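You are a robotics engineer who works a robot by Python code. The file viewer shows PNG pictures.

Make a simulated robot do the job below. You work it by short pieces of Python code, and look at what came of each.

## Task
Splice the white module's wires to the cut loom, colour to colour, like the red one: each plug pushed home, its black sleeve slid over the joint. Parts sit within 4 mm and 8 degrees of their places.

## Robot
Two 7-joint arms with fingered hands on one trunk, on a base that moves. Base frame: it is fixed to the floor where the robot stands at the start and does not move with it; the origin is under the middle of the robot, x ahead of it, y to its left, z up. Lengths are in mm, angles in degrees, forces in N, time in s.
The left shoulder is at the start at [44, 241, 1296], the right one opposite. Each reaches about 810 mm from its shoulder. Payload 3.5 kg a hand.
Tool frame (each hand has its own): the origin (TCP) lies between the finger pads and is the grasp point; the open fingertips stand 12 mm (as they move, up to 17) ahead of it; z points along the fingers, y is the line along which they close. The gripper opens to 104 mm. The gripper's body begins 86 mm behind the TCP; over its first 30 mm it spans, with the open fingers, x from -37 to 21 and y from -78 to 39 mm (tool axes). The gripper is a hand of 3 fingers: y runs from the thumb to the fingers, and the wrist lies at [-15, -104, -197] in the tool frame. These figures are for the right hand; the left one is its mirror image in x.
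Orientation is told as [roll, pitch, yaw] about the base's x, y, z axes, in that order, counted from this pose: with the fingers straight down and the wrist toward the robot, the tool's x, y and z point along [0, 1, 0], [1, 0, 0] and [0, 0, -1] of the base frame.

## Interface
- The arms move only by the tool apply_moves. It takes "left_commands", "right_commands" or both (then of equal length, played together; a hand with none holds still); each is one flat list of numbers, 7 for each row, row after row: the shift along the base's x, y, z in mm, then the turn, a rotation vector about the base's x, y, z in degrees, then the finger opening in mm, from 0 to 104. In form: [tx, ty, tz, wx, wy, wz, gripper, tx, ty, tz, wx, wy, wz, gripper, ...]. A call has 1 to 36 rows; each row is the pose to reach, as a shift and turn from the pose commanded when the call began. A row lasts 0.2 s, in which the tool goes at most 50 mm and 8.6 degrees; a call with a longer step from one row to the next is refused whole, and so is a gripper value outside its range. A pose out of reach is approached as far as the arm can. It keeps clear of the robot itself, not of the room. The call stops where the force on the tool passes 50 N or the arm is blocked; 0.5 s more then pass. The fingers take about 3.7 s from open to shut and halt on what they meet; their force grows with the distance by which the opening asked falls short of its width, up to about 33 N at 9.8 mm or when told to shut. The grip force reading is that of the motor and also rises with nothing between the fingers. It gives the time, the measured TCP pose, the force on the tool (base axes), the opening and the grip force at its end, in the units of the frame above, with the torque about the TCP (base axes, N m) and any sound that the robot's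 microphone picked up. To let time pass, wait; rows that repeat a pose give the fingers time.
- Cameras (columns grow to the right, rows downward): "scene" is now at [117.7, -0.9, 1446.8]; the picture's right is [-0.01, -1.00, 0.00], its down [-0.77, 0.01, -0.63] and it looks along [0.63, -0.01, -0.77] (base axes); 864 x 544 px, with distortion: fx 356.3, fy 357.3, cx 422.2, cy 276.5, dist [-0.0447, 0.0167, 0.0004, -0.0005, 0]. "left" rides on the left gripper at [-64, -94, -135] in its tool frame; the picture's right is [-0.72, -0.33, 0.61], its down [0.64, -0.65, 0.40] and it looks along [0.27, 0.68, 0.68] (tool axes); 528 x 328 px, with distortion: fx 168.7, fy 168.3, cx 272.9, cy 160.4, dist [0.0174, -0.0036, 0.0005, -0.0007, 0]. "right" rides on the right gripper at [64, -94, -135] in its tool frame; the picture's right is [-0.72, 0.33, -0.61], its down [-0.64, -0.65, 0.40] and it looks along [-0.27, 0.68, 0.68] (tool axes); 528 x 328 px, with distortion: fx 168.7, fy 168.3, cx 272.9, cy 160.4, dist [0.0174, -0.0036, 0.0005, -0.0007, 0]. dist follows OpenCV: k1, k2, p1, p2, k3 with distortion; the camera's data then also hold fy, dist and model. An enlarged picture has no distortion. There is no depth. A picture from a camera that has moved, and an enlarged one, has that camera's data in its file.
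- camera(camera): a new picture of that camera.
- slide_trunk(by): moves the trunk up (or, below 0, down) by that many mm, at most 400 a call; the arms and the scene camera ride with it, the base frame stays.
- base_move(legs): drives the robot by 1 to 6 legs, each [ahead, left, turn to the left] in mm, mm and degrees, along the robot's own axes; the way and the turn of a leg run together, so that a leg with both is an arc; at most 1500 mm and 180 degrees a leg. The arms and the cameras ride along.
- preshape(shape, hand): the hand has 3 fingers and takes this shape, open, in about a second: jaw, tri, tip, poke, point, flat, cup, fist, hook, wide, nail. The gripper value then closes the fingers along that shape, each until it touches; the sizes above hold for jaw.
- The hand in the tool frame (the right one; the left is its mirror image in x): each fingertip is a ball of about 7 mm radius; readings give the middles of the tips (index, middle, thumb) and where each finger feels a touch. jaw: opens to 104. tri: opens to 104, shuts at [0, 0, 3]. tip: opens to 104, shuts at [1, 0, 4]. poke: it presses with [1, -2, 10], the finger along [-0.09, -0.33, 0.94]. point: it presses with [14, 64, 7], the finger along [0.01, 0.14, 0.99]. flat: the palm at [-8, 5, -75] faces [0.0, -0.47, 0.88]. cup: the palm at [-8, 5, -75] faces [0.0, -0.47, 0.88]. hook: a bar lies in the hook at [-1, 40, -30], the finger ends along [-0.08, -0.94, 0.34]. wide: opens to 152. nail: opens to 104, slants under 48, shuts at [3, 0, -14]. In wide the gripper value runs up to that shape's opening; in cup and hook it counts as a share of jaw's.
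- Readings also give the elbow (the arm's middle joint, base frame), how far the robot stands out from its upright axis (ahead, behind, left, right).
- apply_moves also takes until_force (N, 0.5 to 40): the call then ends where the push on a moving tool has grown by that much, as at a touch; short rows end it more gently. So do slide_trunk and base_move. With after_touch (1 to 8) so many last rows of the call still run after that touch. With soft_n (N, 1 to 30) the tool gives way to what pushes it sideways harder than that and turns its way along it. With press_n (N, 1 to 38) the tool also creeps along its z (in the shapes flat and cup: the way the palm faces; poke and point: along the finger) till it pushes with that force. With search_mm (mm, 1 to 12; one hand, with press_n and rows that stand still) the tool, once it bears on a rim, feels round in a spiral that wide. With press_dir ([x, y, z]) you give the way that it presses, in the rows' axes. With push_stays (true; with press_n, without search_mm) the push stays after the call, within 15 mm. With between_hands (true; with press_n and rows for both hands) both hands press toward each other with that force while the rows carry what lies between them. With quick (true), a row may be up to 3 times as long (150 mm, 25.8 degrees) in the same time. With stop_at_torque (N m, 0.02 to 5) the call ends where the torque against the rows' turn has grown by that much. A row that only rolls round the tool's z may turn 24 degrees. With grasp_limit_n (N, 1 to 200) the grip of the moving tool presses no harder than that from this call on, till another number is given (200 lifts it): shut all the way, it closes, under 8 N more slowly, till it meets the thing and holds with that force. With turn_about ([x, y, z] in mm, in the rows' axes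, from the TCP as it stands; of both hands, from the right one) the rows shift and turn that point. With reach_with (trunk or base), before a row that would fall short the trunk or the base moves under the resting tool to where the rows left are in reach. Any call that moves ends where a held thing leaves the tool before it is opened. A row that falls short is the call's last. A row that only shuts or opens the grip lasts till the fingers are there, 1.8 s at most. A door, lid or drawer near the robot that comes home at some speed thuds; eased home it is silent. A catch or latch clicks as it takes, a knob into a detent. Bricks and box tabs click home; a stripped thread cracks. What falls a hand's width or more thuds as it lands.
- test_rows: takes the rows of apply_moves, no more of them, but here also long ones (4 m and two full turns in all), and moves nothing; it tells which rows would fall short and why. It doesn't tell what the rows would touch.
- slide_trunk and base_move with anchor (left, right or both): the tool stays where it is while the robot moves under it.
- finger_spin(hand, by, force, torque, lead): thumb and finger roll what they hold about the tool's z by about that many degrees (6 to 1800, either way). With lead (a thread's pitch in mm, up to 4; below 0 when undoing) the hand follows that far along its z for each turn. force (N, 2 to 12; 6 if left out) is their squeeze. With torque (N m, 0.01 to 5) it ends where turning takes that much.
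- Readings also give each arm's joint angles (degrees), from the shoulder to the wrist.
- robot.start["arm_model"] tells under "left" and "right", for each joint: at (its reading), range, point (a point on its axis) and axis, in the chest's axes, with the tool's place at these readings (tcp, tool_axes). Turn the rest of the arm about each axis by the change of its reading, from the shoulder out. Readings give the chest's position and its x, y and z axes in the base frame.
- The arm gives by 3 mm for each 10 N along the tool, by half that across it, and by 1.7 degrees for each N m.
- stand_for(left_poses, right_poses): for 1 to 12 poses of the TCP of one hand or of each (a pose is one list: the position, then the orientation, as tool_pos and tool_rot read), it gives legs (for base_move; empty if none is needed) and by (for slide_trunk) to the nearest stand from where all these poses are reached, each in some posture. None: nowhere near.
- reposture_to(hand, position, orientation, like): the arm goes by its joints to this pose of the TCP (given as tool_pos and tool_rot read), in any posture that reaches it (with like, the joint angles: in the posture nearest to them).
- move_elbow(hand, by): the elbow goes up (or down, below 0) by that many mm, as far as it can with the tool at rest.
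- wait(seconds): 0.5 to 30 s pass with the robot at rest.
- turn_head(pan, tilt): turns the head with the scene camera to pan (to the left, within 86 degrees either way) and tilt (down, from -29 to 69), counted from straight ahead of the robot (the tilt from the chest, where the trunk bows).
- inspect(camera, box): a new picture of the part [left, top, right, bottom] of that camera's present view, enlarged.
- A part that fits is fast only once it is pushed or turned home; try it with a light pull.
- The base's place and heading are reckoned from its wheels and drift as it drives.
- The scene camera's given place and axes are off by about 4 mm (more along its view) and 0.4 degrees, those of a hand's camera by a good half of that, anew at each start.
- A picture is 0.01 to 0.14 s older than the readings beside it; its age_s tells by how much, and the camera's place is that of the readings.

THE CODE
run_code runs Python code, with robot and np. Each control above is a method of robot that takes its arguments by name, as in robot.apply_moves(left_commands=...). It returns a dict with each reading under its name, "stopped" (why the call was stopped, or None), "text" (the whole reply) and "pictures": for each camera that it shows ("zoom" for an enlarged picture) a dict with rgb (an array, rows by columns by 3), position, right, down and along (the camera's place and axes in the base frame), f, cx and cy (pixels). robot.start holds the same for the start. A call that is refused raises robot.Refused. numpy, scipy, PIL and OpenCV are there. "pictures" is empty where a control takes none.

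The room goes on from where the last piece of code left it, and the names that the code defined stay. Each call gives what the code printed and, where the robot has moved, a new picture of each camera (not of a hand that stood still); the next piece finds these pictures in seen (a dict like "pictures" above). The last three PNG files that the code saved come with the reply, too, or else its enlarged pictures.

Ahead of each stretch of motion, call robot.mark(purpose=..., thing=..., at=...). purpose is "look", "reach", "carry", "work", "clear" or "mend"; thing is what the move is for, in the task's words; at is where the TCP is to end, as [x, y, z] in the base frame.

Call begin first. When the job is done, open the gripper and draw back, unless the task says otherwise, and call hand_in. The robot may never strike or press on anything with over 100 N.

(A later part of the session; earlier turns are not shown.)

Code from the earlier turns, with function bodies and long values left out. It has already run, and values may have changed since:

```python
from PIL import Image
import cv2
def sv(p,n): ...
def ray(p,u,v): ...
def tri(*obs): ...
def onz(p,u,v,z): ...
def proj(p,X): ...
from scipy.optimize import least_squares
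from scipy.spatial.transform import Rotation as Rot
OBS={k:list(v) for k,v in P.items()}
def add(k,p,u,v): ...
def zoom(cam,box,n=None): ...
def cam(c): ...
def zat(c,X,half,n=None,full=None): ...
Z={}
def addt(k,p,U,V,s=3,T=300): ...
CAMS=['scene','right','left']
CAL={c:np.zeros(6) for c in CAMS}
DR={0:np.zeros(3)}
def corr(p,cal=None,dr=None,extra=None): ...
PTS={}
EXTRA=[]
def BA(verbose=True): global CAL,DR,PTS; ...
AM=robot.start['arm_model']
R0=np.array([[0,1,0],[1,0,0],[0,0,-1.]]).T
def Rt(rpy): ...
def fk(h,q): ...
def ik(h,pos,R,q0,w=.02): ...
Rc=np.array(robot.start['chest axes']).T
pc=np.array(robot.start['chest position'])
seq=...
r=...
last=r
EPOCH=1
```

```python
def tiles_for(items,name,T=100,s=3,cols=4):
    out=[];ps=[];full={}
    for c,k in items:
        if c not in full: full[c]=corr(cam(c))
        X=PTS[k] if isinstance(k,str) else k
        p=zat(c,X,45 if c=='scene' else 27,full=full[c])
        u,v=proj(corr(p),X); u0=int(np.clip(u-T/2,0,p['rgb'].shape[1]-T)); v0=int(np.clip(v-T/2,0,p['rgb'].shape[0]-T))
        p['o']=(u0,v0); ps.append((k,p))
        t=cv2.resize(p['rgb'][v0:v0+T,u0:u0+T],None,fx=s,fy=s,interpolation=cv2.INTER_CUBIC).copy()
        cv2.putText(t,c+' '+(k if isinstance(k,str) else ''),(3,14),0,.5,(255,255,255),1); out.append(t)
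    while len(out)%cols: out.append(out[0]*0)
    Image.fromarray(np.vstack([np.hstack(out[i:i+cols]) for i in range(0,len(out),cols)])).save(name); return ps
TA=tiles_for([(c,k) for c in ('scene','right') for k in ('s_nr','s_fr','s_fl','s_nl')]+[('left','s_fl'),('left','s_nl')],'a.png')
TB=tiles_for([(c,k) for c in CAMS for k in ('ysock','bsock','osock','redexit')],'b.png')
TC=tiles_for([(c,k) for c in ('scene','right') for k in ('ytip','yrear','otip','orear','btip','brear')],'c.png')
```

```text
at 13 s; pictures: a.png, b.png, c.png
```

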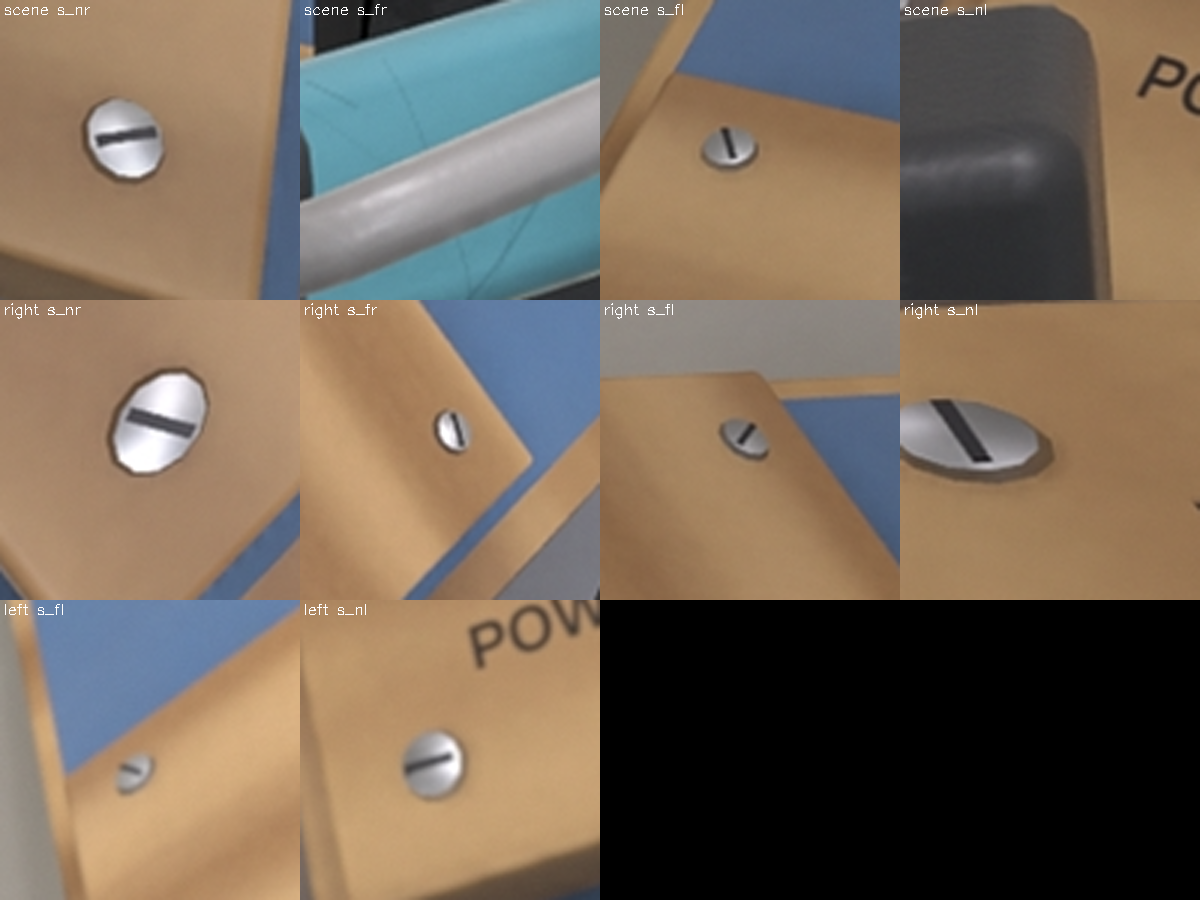

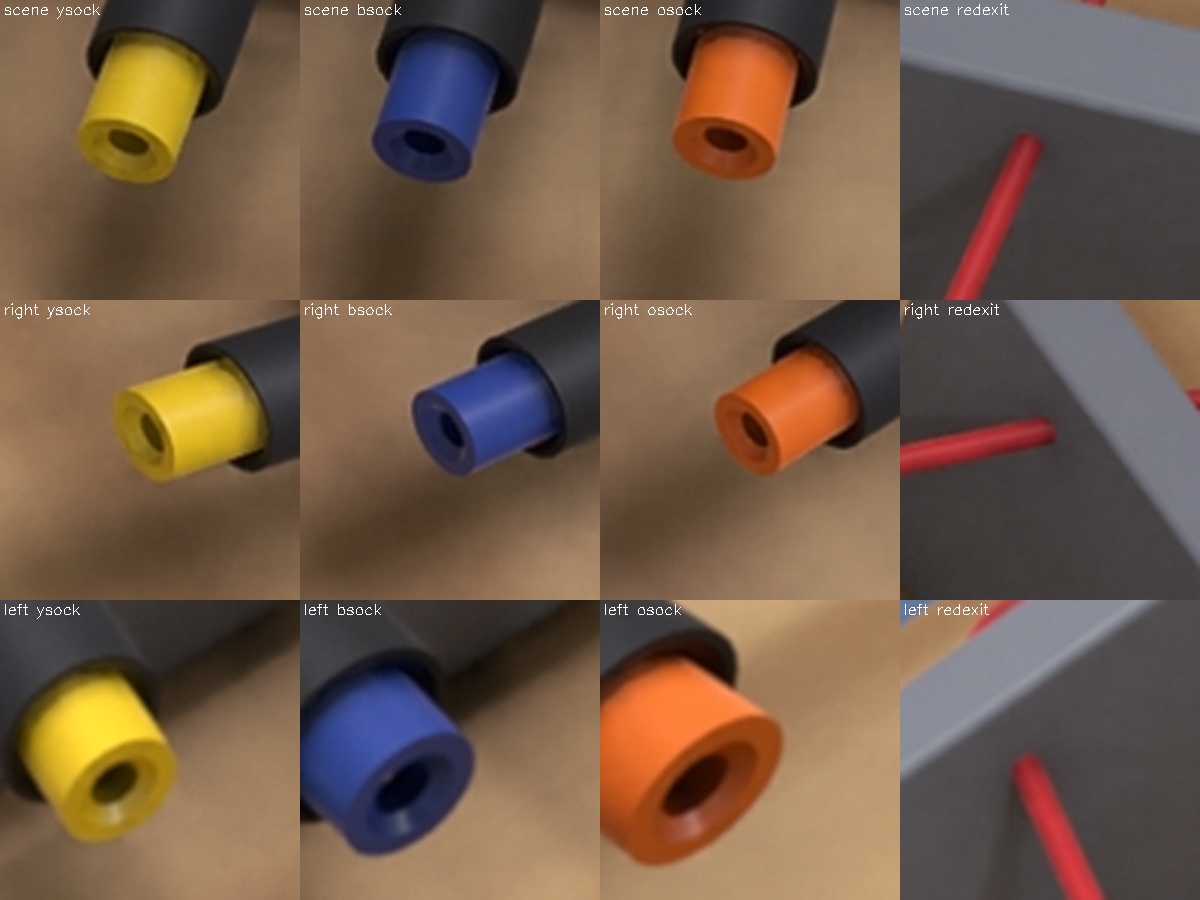

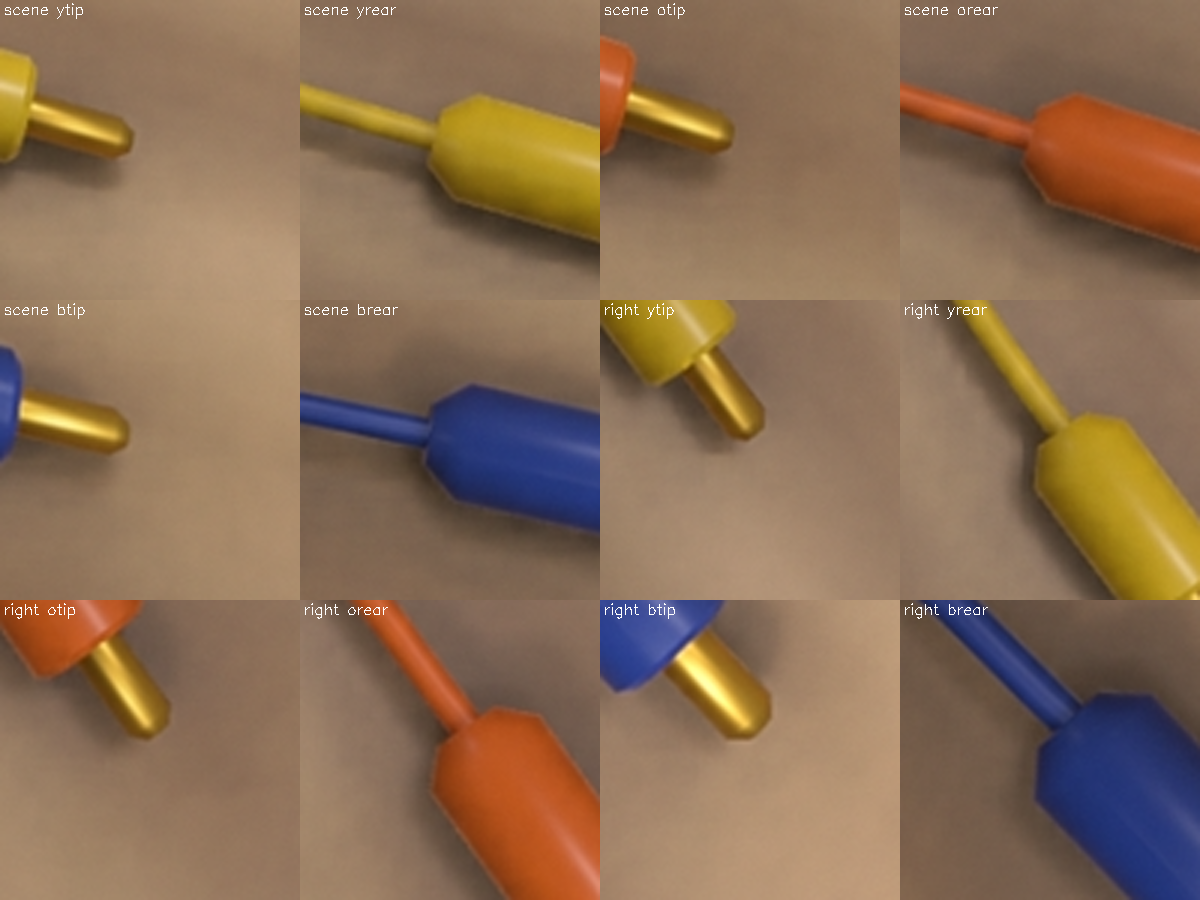

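```python
def addall(T,uv,**kw):
    for (k,p),w in zip(T,uv):
        if w: addt(k,p,*w,**kw)
addall(TA,[(125,138),None,(730,147),None,(160,421),(453,431),(745,437),None,(134,773),(433,764)])
addall(TB,[(126,150),(422,150),(724,148),(1030,143),(144,435),(442,433),(747,434),(1048,432),(119,790),(408,790),(708,789),(1027,765)])
addall(TC,[(133,142),(435,134),(733,137),(1031,135),(129,434),(427,433),(753,435),(1057,427),(156,734),(461,724),(758,729),(1070,719)])
BA()
for a,b in (('s_nr','s_fr'),('s_nl','s_fl'),('s_nr','s_nl'),('s_fr','s_fl'),('osock','bsock'),('bsock','ysock'),('yrear','ytip'),('orear','otip'),('brear','btip'),('redrear','redexit')):
    d=PTS[b]-PTS[a]; print(a,b,np.linalg.norm(d).round(1),np.degrees(np.arctan2(d[1],d[0])).round(1))
ref_s=zoom('scene',[375,245,515,333],'a.png'); ref_r=zoom('right',[145,88,265,183],'b.png'); ref_l=zoom('left',[300,25,445,115],'c.png')
```

```text
big ysock left 0 [0.71 2.07]
  big osock scene 0 [-1.36  1.72]
  big redexit scene 0 [ 1.17 -3.03]
cost 31.8091184430157
{'scene': array([ 0.6 , -3.45, -2.19,  0.45,  0.11, -0.12]), 'right': array([-1.31,  2.37,  2.02,  0.07,  0.03,  0.14]), 'left': array([-1.66, -0.23, -1.22, -0.08, -0.1 ,  0.03])} {0: array([-0.48, -2.02,  0.21]), 1: array([0., 0., 0.])}
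ytip [606.53 -22.97 796.11] 5
yrear [616.19   7.17 796.59] 5
otip [571.05  -6.98 796.65] 5
orear [581.25  22.79 797.67] 5
btip [532.06 -18.58 796.53] 5
brear [539.41  11.98 797.16] 5
ysock [722.01 121.2  835.96] 6
bsock [706.63  73.24 835.98] 6
osock [690.94  25.39 836.09] 6
redexit [795.09 150.6  835.26] 6
redrear [713.25 176.1  836.86] 2
s_nr [511.58 -30.02 792.09] 5
s_fr [ 804.12 -123.62  792.07] 4
s_fl [916.69 224.73 792.07] 6
s_nl [623.74 318.98 792.07] 3
s_nr s_fr 307.2 -17.7
s_nl s_fl 307.7 -17.8
s_nr s_nl 366.6 72.2
s_fr s_fl 366.1 72.1
osock bsock 50.3 71.8
bsock ysock 50.4 72.2
yrear ytip 31.7 -107.8
orear otip 31.5 -108.9
brear btip 31.4 -103.5
redrear redexit 85.7 -17.3
at 16 s; pictures: a.png, b.png, c.png
```

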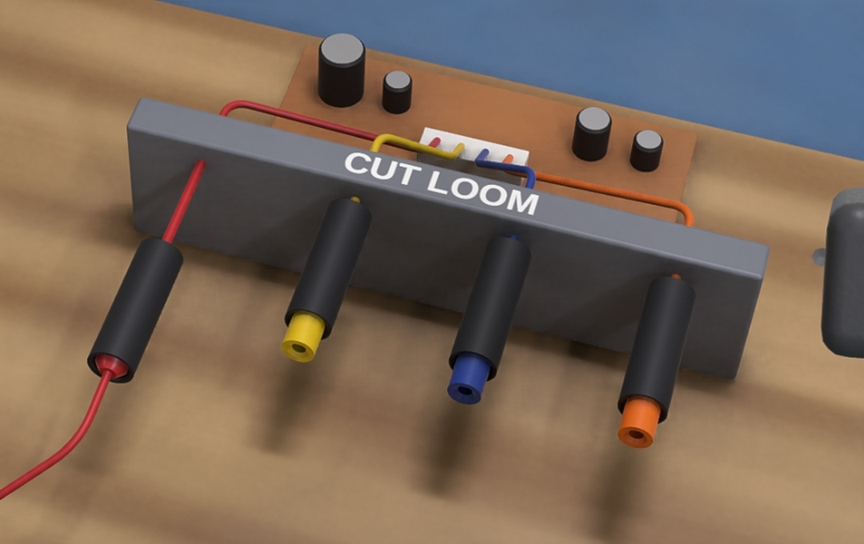

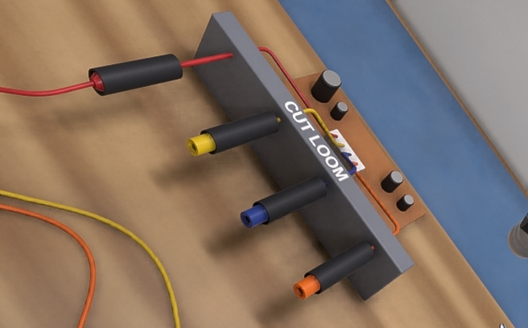

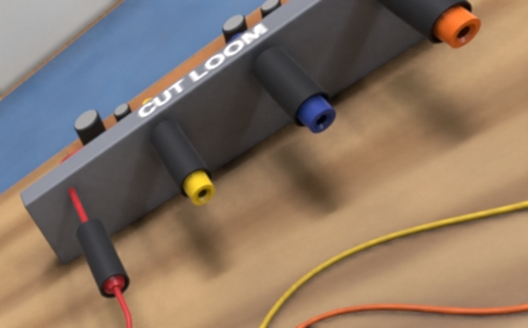

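```python
def pose(r=None):
    r=r or last; return np.array(r['right_tool_pos'],float),Rt(r['right_tool_rot'])
def show(r):
    print('stop',r['stopped'],'| t',r['time'],'pos',r['right_tool_pos'],'rot',r['right_tool_rot'],'F',r['right_contact_force'],'M',r['right_moment'],'w',r['right_width'],'gf',r['right_finger_force'])
    print('  tips',r['right_fingertips'],'q',r['right_joint angles'])
    base=set(robot.start.keys())
    ex={k:v for k,v in r.items() if k not in base}
    if ex: print('  ',ex)
def mv(rows,**kw):
    global last
    r=robot.apply_moves(right_commands=[float(x) for x in np.array(rows,float).ravel()],**kw); last=r; show(r); return r
def bez(ps,t):
    ps=[np.array(p,float) for p in ps]
    while len(ps)>1: ps=[a*(1-t)+b*t for a,b in zip(ps,ps[1:])]
    return ps[0]
def path(via,rpy,g,n,rs=(0,1)):
    p0,Ra=pose(); w=np.degrees(Rot.from_matrix(Rt(rpy)@Ra.T).as_rotvec()); rows=[]
    for i in range(1,n+1):
        t=i/n; s=.5*t+.5*(3*t*t-2*t**3); a=np.clip((t-rs[0])/(rs[1]-rs[0]),0,1); a=.5*a+.5*(3*a*a-2*a**3)
        rows.append(np.r_[bez([p0]+list(via),s)-p0,w*a,g])
    return np.array(rows)
def plugpose(c,at=11.5):
    d=PTS[c+'tip']-PTS[c+'rear']; d[2]=0; d/=np.linalg.norm(d)
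    return PTS[c+'rear']+at*d, np.degrees(np.arctan2(d[1],d[0]))+90, d
g,yaw,d=plugpose('y'); tgt=g+2*d; tgt[2]=825
rows=path([tgt],[0,0,yaw],22,14)
print(robot.test_rows(right_commands=[float(x) for x in rows.ravel()])['text'])
robot.mark(purpose='reach',thing='yellow plug',at=[float(tgt[0]),float(tgt[1]),792])
r=mv(rows)
```

```text
every row is in reach
right fingertips at the last pose, as now bent (base frame): [[668.0, -25.0, 824.0], [607.0, -15.0, 873.0], [555.0, 11.0, 824.0]]
stop None | t 20.9 pos [612.7, -6.7, 825.3] rot [-0.2, -0.3, -17.7] F [0.0, 0.6, -0.6] M [-0.01, -0.01, -0.03] w 22.9 gf 0.0
  tips [[2.0, 18.1, -13.9], [-8.9, -3.6, -46.5], [2.8, -19.6, -16.1]] q [46.3, 34.8, -74.9, 123.2, 9.2, -100.4, 91.4]
   {"right joints allow a turn about the tool's z of": [20.0, -270.0]}
at 21 s; pictures: scene, right
```

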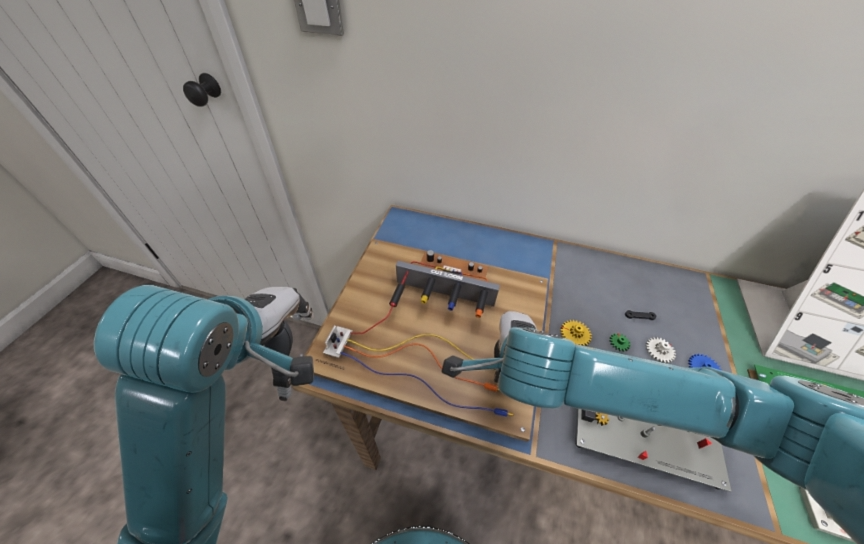

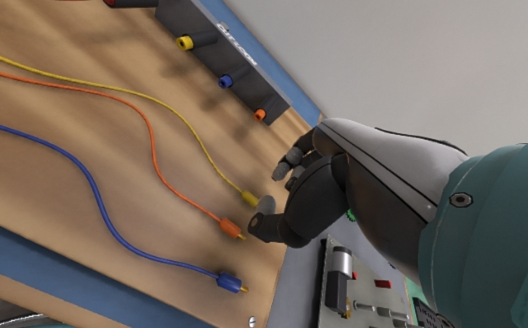

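```python
TA=tiles_for([('right',k) for k in ('ysock','bsock','osock','yrear','otip','orear','btip','brear','s_nr')]+[('scene','s_fr')],'a.png')
p=zoom('right',[205,145,345,245],'b.png')
im=p['rgb'].copy(); pos,R=pose()
for t in last['right_fingertips']:
    u,v=proj(corr(p),pos+R@np.array(t)); cv2.circle(im,(int(u),int(v)),2,(0,255,0),-1)
Image.fromarray(cv2.resize(im,None,fx=2,fy=2,interpolation=cv2.INTER_CUBIC)).save('b.png')
p=zoom('left',[440,0,528,70],'c.png')
```

```text
at 21 s; pictures: a.png, b.png, c.png
```

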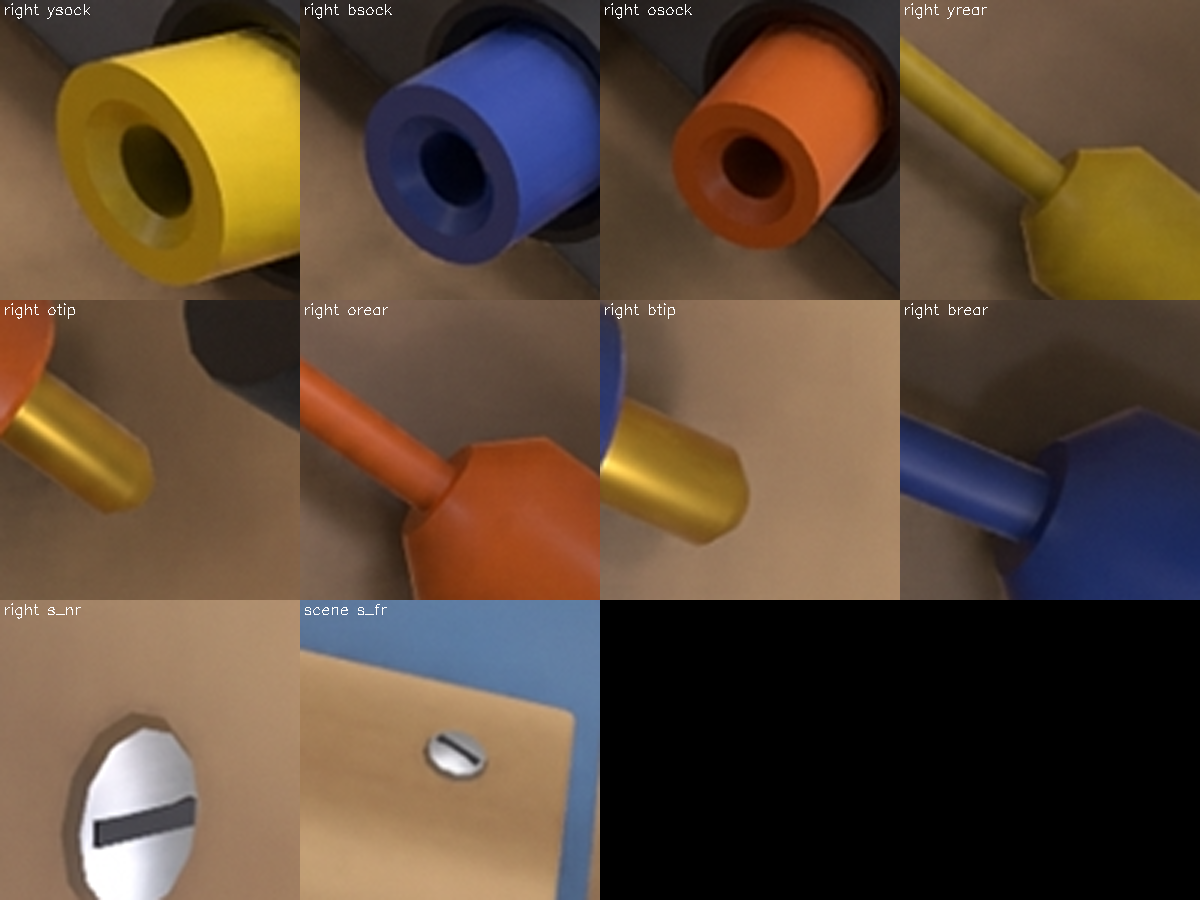

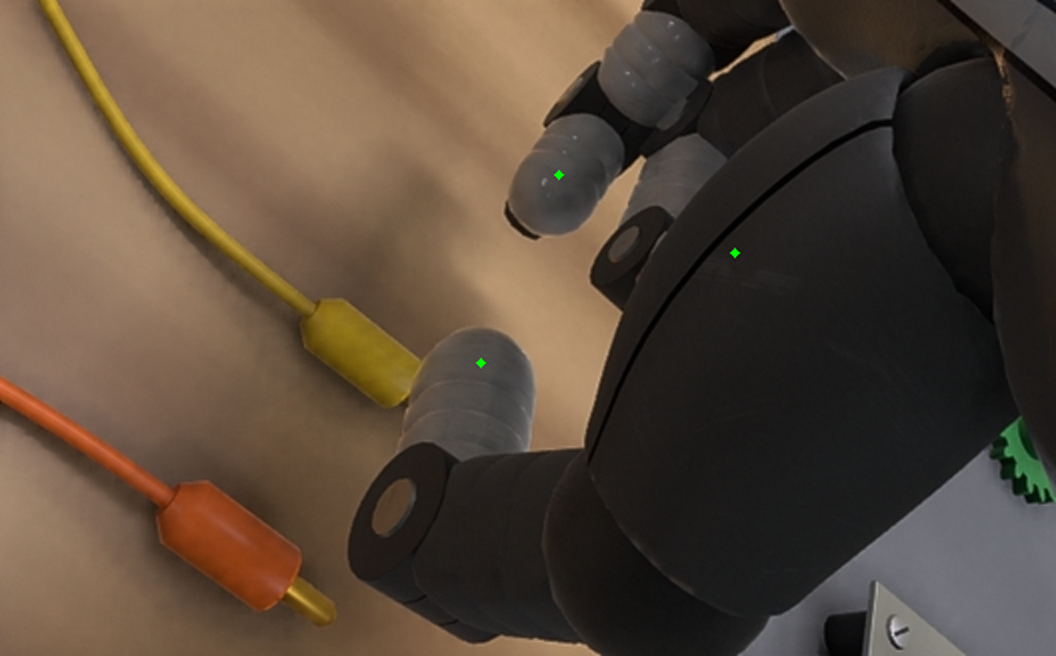

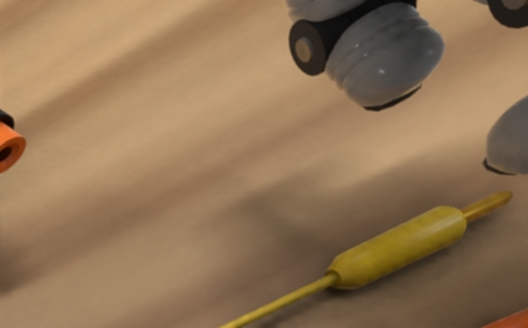

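```python
addall(TA,[(140,173),(442,175),(745,175),(1050,187),(143,499),(433,492),(742,513),(1036,503),(138,821),(456,752)])
pz=zoom('right',[205,145,345,245]); pos,R=pose()
KN=[(pz,pos+R@np.array(last['right_fingertips'][0]),(556/2,188/2)),(pz,pos+R@np.array(last['right_fingertips'][2]),(480/2,381/2))]
EXTRA=[lambda cal,dr,pt: np.concatenate([(proj(corr(p,cal,dr),X)-uv)/2.5 for p,X,uv in KN])]
BA()
for p,X,uv in KN: print(proj(corr(p),X)-uv)
def tool(X,r=None):
    pos,R=pose(r); return R.T@(X-pos)
def onplane(p,u,v,X0,n):
    o,d=ray(p,u,v); return o+d*((X0-o)@n)/(d@n)
for x in (9,11,13): print('knuckle',tool(onplane(corr(pz),395/2,505/2,pos+R[:,0]*x,R[:,0])))
for k in ('yrear','ytip','orear','otip'): print(k,tool(PTS[k]))
print([plugpose(c)[:2] for c in 'yob'])
```

```text
big brear right 0 [2.09 0.44]
  big ysock left 0 [0.71 1.92]
  big osock scene 0 [-1.38  1.67]
  big redexit scene 0 [ 1.04 -3.11]
  big redrear right 0 [ 1.46 -1.41]
cost 48.19030223357967
{'scene': array([-1.04, -5.73, -5.22,  0.26, -0.06, -0.09]), 'right': array([-0.81, -1.13, -2.14, -0.07, -0.29,  0.08]), 'left': array([-5.51,  1.19, -4.56, -0.26, -0.11,  0.09])} {0: array([ 0.76, -2.3 ,  0.22]), 1: array([0., 0., 0.])}
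ytip [604.16 -19.03 800.16] 5
yrear [613.48  11.03 801.22] 6
otip [568.6   -3.1  801.08] 6
orear [579.01  26.67 801.56] 6
btip [529.66 -14.68 801.24] 6
brear [537.33  15.71 801.2 ] 6
ysock [719.4  124.8  839.84] 7
bsock [704.08  76.95 839.73] 7
osock [688.42  29.27 839.86] 7
redexit [792.08 154.32 839.06] 6
redrear [710.38 179.57 840.94] 2
s_nr [509.23 -26.08 796.55] 6
s_fr [ 800.23 -118.73  796.51] 5
s_fl [912.15 228.26 796.49] 6
s_nl [620.88 322.3  796.52] 3
[2.55 1.76]
[ 1.97 -1.16]
knuckle [  9.   -43.05 -19.83]
knuckle [ 11.  -45.  -24.1]
knuckle [ 13.   -46.96 -28.38]
yrear [17.21 -4.77 24.  ]
ytip [-14.25  -4.52  25.16]
orear [ 21.62 -42.37  23.45]
otip [ -9.89 -43.23  24.02]
[(array([610.08,   0.05, 801.22]), np.float64(-17.22016645046783)), (array([575.21,  15.81, 801.56]), np.float64(-19.265161254958883)), (array([534.52,   4.56, 801.2 ]), np.float64(-14.179054207272202))]
at 21 s; pictures: 097_zoom.png
```

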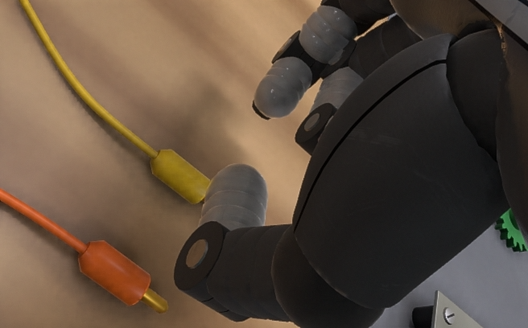

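```python
def tipviews(idx=(0,2),c='right',r=None,hand='right'):
    r=r or last; pos=np.array(r[hand+'_tool_pos']); R=Rt(r[hand+'_tool_rot']); full=corr(cam(c)); out=[]
    for i in idx:
        X=pos+R@np.array(r[hand+'_fingertips'][i]); out.append((zat(c,X,45 if c=='scene' else 27,full=full),X))
    return out
def sphere_outline(p,X,rad,n=36):
    v=X-p['position']; L=np.linalg.norm(v); v/=L; a=np.cross(v,[0,0,1.]); a/=np.linalg.norm(a); b=np.cross(v,a)
    return np.array([proj(p,X+rad*(np.cos(t)*a+np.sin(t)*b)) for t in np.linspace(0,2*np.pi,n,endpoint=False)])
def showtips(tv,name,T=100,s=3,cols=4):
    out=[]
    for p,X in tv:
        q=corr(p); u,v=proj(q,X); u0=int(np.clip(u-T/2,0,p['rgb'].shape[1]-T)); v0=int(np.clip(v-T/2,0,p['rgb'].shape[0]-T)); p['o']=(u0,v0)
        t=cv2.resize(p['rgb'][v0:v0+T,u0:u0+T],None,fx=s,fy=s,interpolation=cv2.INTER_CUBIC); t=(255*(t/255.)**.7).astype(np.uint8)
        for w in list(sphere_outline(q,X,7))+[np.array([u,v])]: cv2.circle(t,tuple(int(round(x)) for x in (w-[u0,v0]+.5)*s-.5),1,(0,255,0),-1)
        out.append(t)
    while len(out)%cols: out.append(out[0]*0)
    Image.fromarray(np.vstack([np.hstack(out[i:i+cols]) for i in range(0,len(out),cols)])).save(name)
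tv=tipviews()+tipviews((0,),'left')
robot.mark(purpose='reach',thing='yellow plug',at=[610,0,807])
last=robot.preshape(shape='tip',hand='right'); show(last)
tv+=tipviews()+tipviews((0,),'left')+tipviews((0,2),'left',hand='left')+tipviews((2,),'scene',hand='left')+tipviews((2,),'scene')
showtips(tv,'a.png')
```

```text
stop None | t 21.8 pos [612.7, -6.7, 825.5] rot [-0.2, -0.3, -17.7] F [-1.0, -0.1, -0.3] M [-0.01, 0.0, 0.01] w 96.9 gf 0.1
  tips [[1.1, 56.0, 3.1], [-8.9, -3.6, -46.5], [0.9, -58.7, 1.8]] q [46.3, 34.8, -74.9, 123.2, 9.2, -100.4, 91.4]
at 22 s; pictures: scene, right, a.png
```

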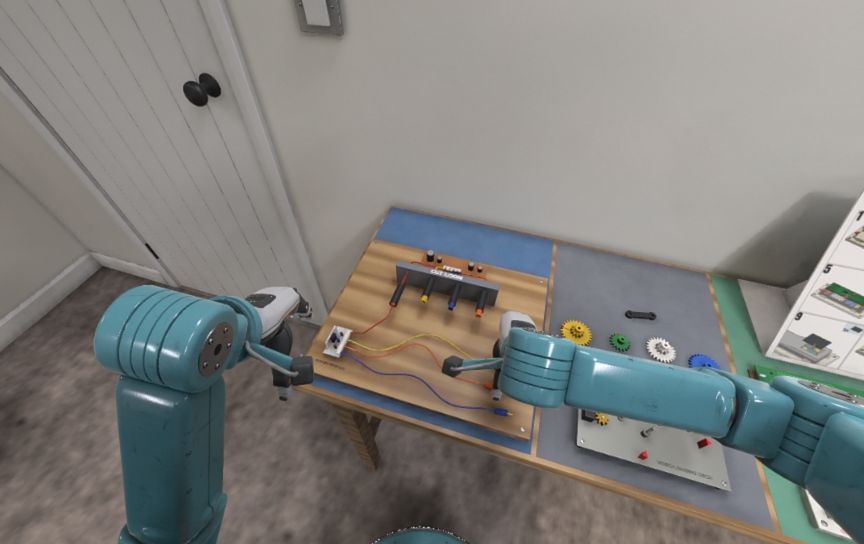

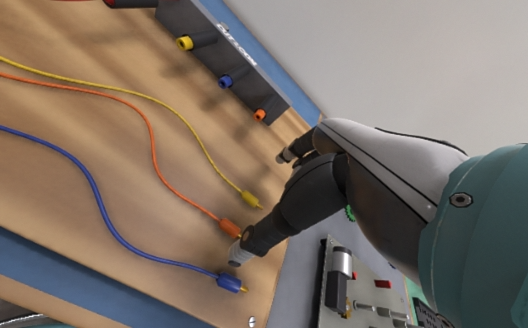

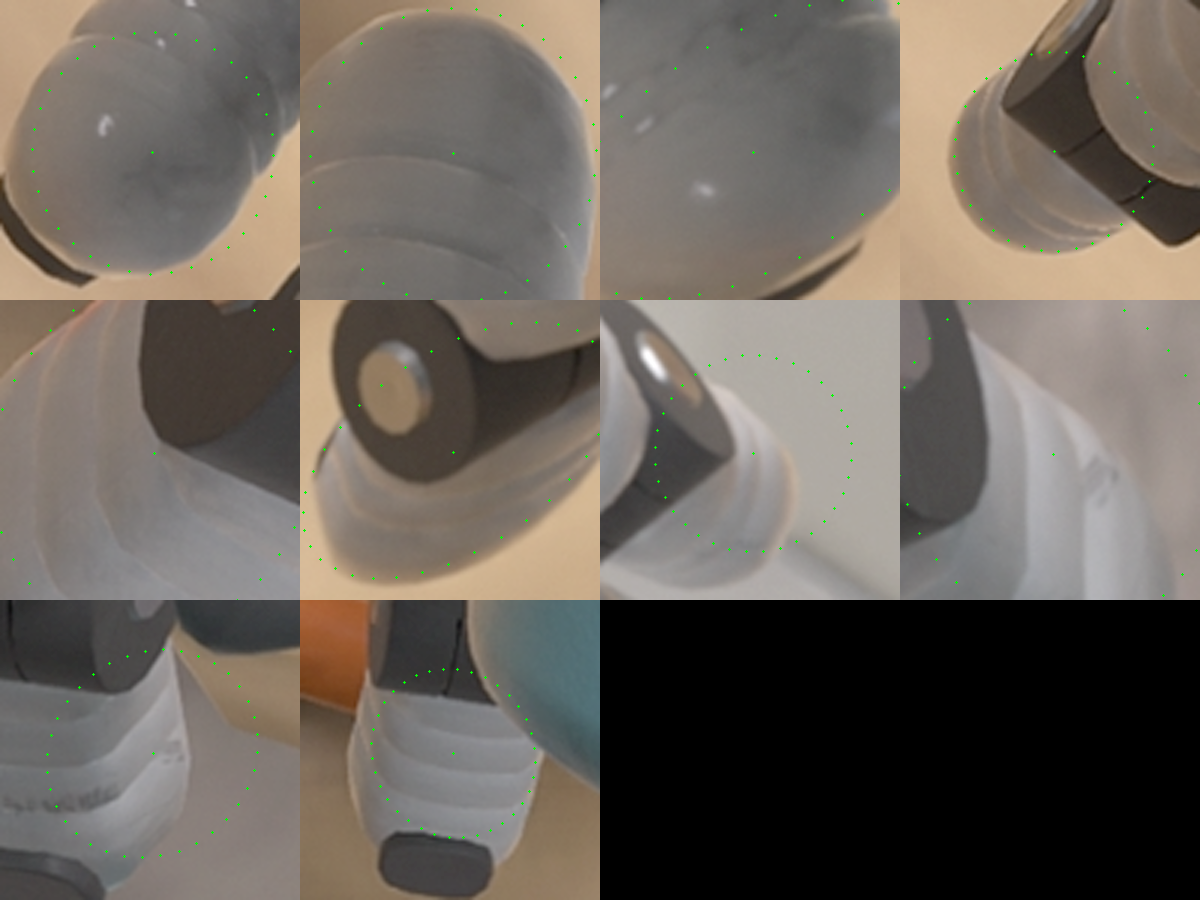

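```python
g,yaw,d=plugpose('y',11.5); tgt=g+1*d; tgt[2]=812
p0,Ra=pose()
rows=path([[tgt[0],tgt[1],826],[tgt[0],tgt[1],826],tgt],[0,0,yaw],22,14)
r=mv(rows,until_force=4)
def look(name,X=None,c='right',half=36,marks=(),sc=2):
    pos,R=pose(); X=pos+R@[3,0,3] if X is None else X
    p=zat(c,X,half,full=corr(cam(c))); q=corr(p)
    im=cv2.resize(p['rgb'],None,fx=sc,fy=sc,interpolation=cv2.INTER_CUBIC); im=(255*(im/255.)**.75).astype(np.uint8)
    for i in (0,2):
        C=pos+R@np.array(last['right_fingertips'][i])
        for w in list(sphere_outline(q,C,7,24))+[proj(q,C)]: cv2.circle(im,tuple(int(round(x)) for x in (w+.5)*sc-.5),1,(0,255,0),-1)
    for M in marks: cv2.circle(im,tuple(int(round(x)) for x in (proj(q,M)+.5)*sc-.5),2,(255,0,255),-1)
    Image.fromarray(im).save(name); return p
pr=look('a.png',marks=[PTS['yrear'],PTS['ytip']],half=45); pl=look('b.png',c='left',half=27,marks=[PTS['yrear'],PTS['ytip']])
for k in ('yrear','ytip','orear','otip'): print(k,tool(PTS[k]))
```

```text
stop None | t 26.5 pos [610.3, -1.4, 811.5] rot [0.1, 0.0, -17.6] F [-0.1, 0.2, -0.3] M [0.0, 0.01, 0.0] w 24.6 gf 0.1
  tips [[1.3, 16.9, 4.4], [-8.9, -3.6, -46.5], [0.0, -20.0, 3.5]] q [45.0, 33.8, -75.6, 121.2, 7.8, -99.0, 91.9]
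   {"right joints allow a turn about the tool's z of": [20.0, -270.0]}
yrear [12.79 -0.73 10.3 ]
ytip [-18.68  -0.52  11.3 ]
orear [ 17.27 -38.32   9.97]
otip [-14.24 -39.23  10.39]
at 27 s; pictures: scene, right, a.png, b.png
```

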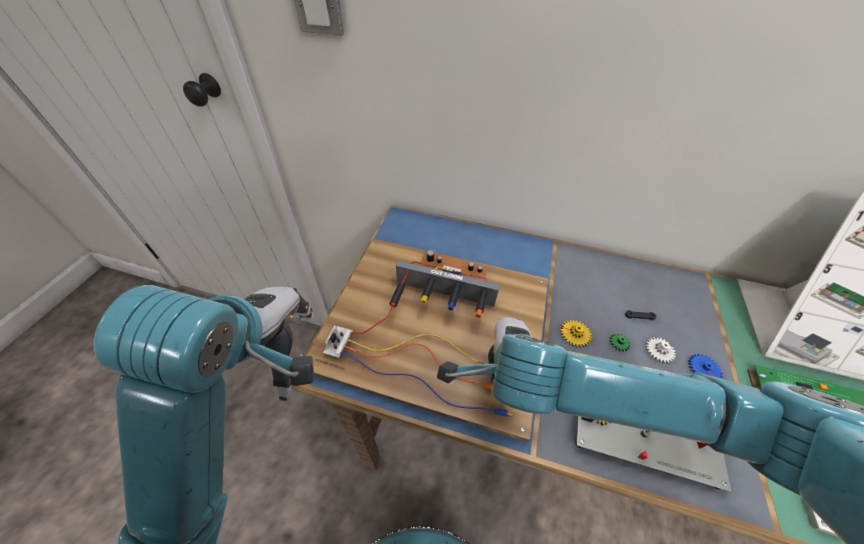

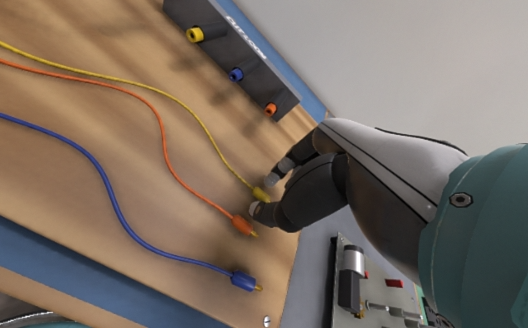

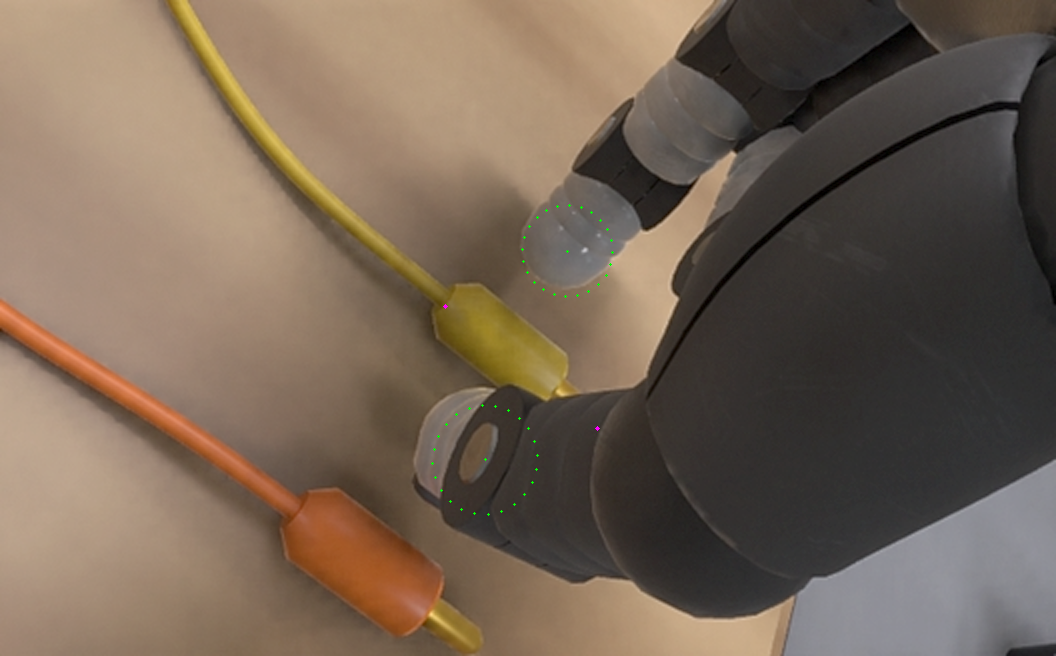

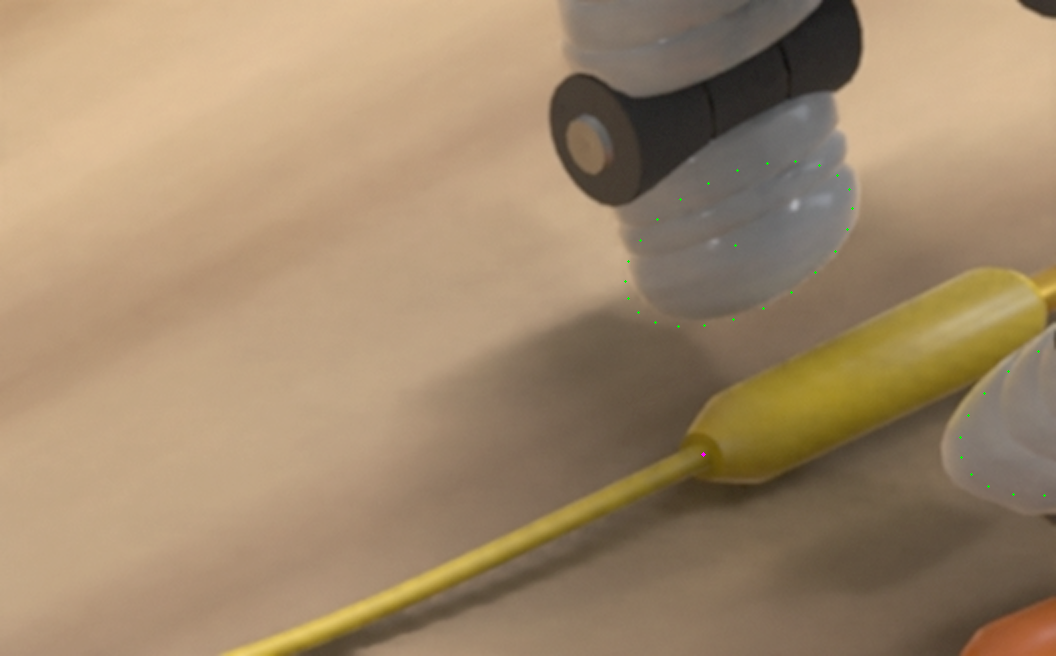

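```python
r=mv([[0,0.3,-z,0,0,0,22] for z in (1.5,2.5,3.2,3.8,4.4,5,5.6,6.2)],until_force=2)
```

```text
stop None | t 28.4 pos [609.5, -0.9, 806.2] rot [0.1, 0.0, -17.6] F [-0.5, -0.2, 0.2] M [-0.02, 0.02, -0.02] w 24.6 gf 0.1
  tips [[1.3, 16.9, 4.4], [-8.9, -3.6, -46.5], [0.0, -20.0, 3.5]] q [44.5, 33.6, -75.9, 120.4, 7.1, -98.1, 92.0]
   {"right joints allow a turn about the tool's z of": [20.0, -260.0]}
at 28 s; pictures: scene, right
```

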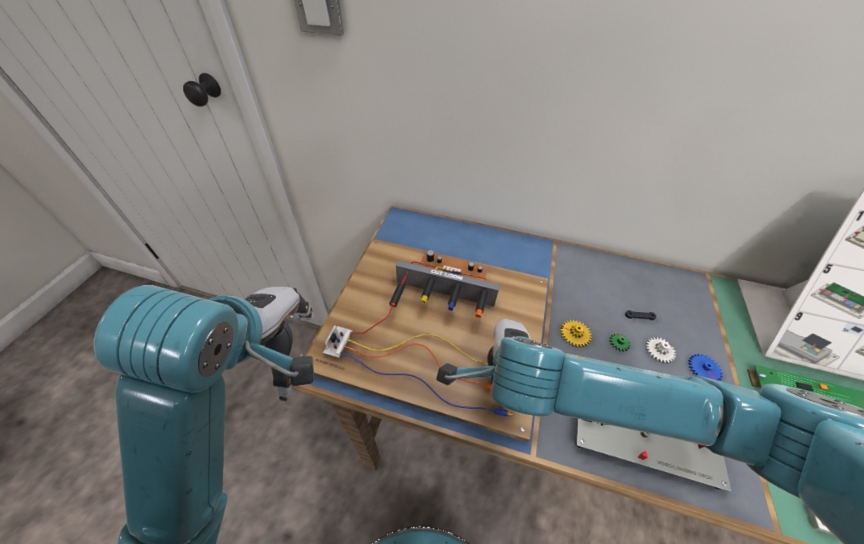

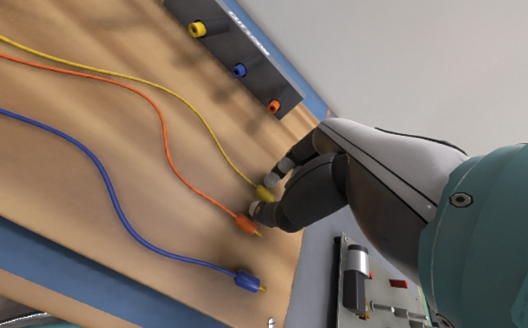

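```python
r=mv([[0,0,-z,0,0,0,22] for z in np.arange(.6,5,.6)],until_force=2)
pr=look('a.png',marks=[PTS['yrear'],PTS['ytip']],half=36); pl=look('b.png',c='left',half=27,marks=[PTS['yrear'],PTS['ytip']])
```

```text
stop stopped in row 3 (right hand): the force on the tool changed by as much as was asked; the commanded pose now lies on the row's line, as far along as the tool got | t 29.4 pos [609.5, -0.8, 805.9] rot [0.1, 0.0, -17.6] F [0.3, 0.2, -0.9] M [-0.01, -0.02, -0.03] w 21.0 gf 6.0
  tips [[2.3, 9.5, 2.2], [-9.1, -3.9, -49.3], [1.6, -10.5, 1.2]] q [44.5, 33.6, -75.9, 120.3, 7.1, -98.1, 92.0]
   {'right_touch': [[1.6, 3.9, 5.3], None, [1.0, -4.7, 4.9]], "right joints allow a turn about the tool's z of": [20.0, -260.0], 'stopped in row 3 (right hand)': "the force on the tool changed by as much as was asked; the commanded pose now lies on the row's line, as far along as the tool got"}
at 29 s; pictures: scene, right, a.png, b.png
```

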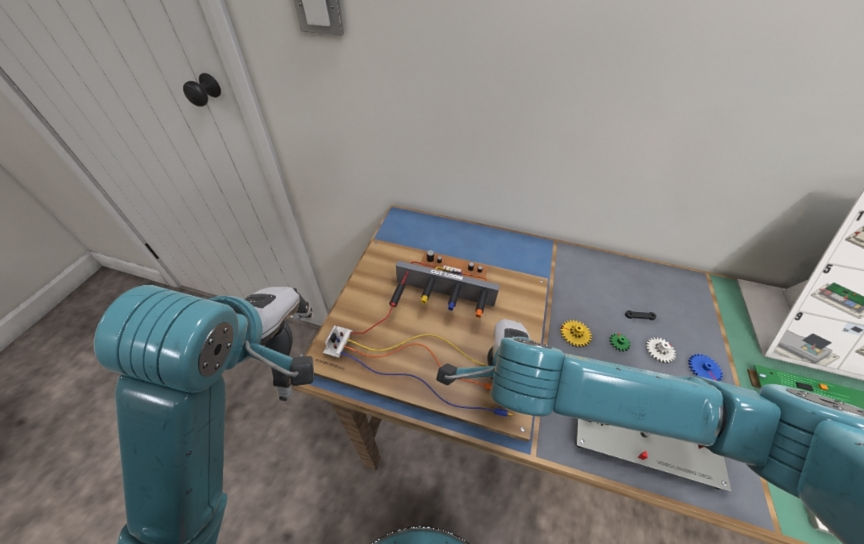

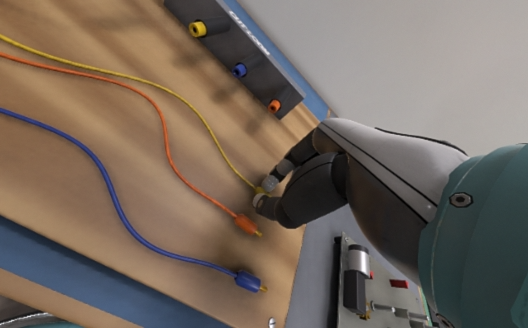

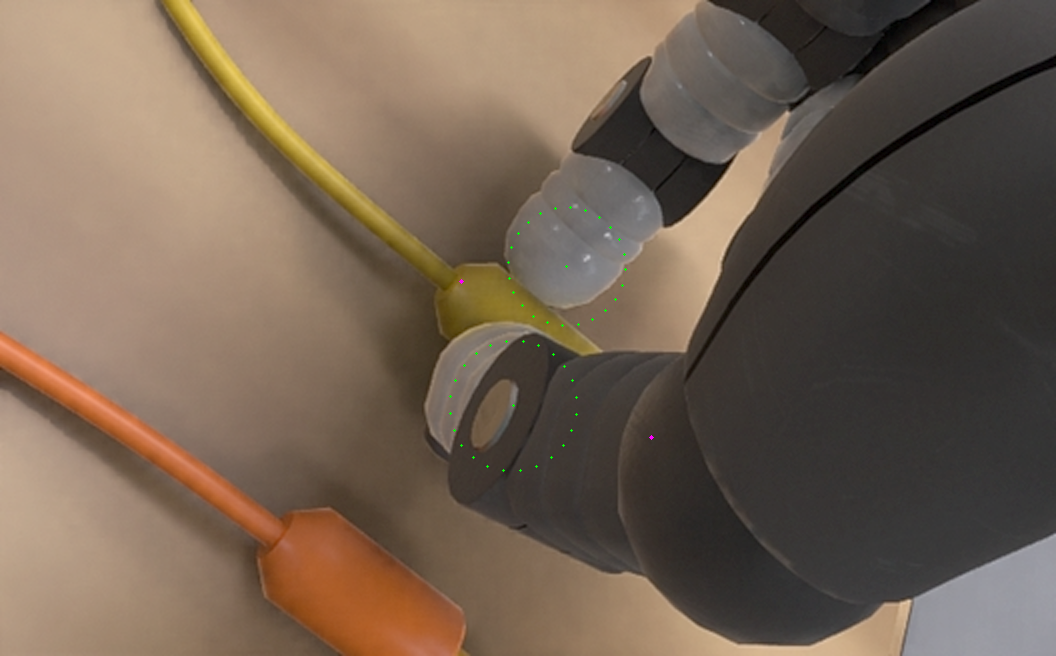

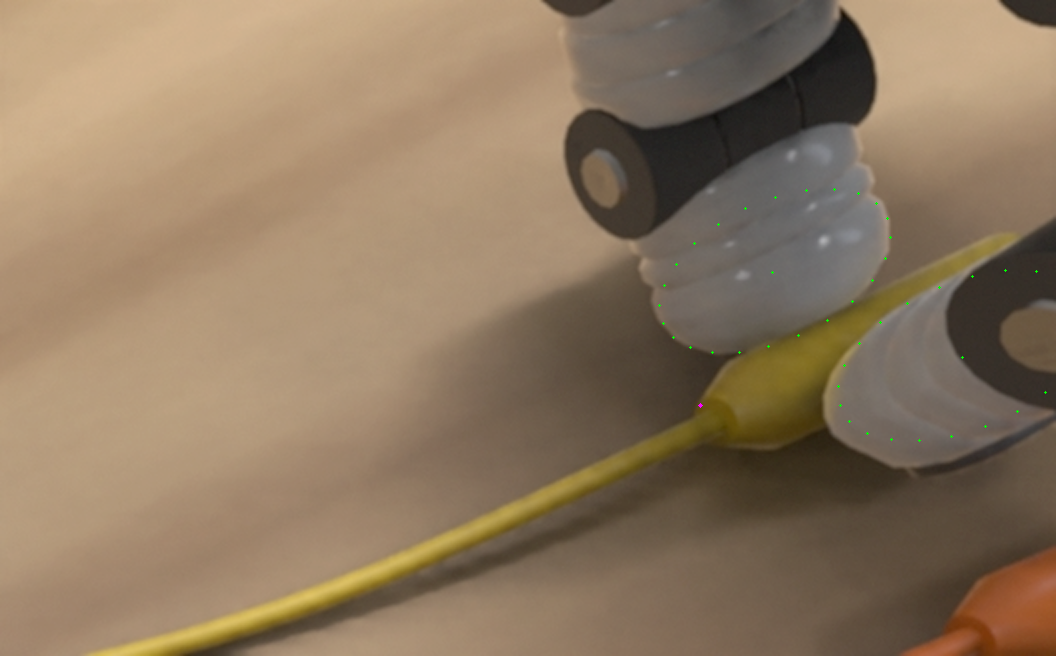

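```python
robot.mark(purpose='mend',thing='yellow plug',at=[609.5,-0.8,803.5])
r=mv([[0,0,.8,0,0,0,26]]*2)
r=mv([[0,0,0,0,0,0,15]]*2)
```

```text
stop None | t 30.9 pos [609.7, -0.5, 806.2] rot [0.1, 0.0, -17.6] F [-0.6, -0.3, 0.7] M [-0.01, 0.0, 0.0] w 26.7 gf 0.0
  tips [[1.1, 20.0, 4.3], [-8.6, -3.6, -47.2], [-0.4, -20.3, 2.6]] q [44.5, 33.6, -75.8, 120.5, 7.2, -98.3, 91.9]
   {"right joints allow a turn about the tool's z of": [20.0, -260.0]}
stop None | t 32.5 pos [609.8, -0.5, 806.6] rot [0.1, 0.0, -17.6] F [-0.2, -0.1, 1.1] M [-0.01, -0.03, 0.03] w 11.9 gf 2.7
  tips [[1.2, 10.0, 4.0], [-8.7, -4.1, -52.4], [0.7, -8.9, 1.9]] q [44.5, 33.6, -75.7, 120.5, 7.2, -98.3, 91.9]
   {'left_mean force': [-0.28, 0.01, 0.1], 'right_mean force': [0.17, 0.23, 0.62], 'right_touch': [[0.9, 4.8, 5.6], None, [0.7, -3.7, 5.6]], "right joints allow a turn about the tool's z of": [20.0, -260.0]}
at 32 s; pictures: scene, right
```

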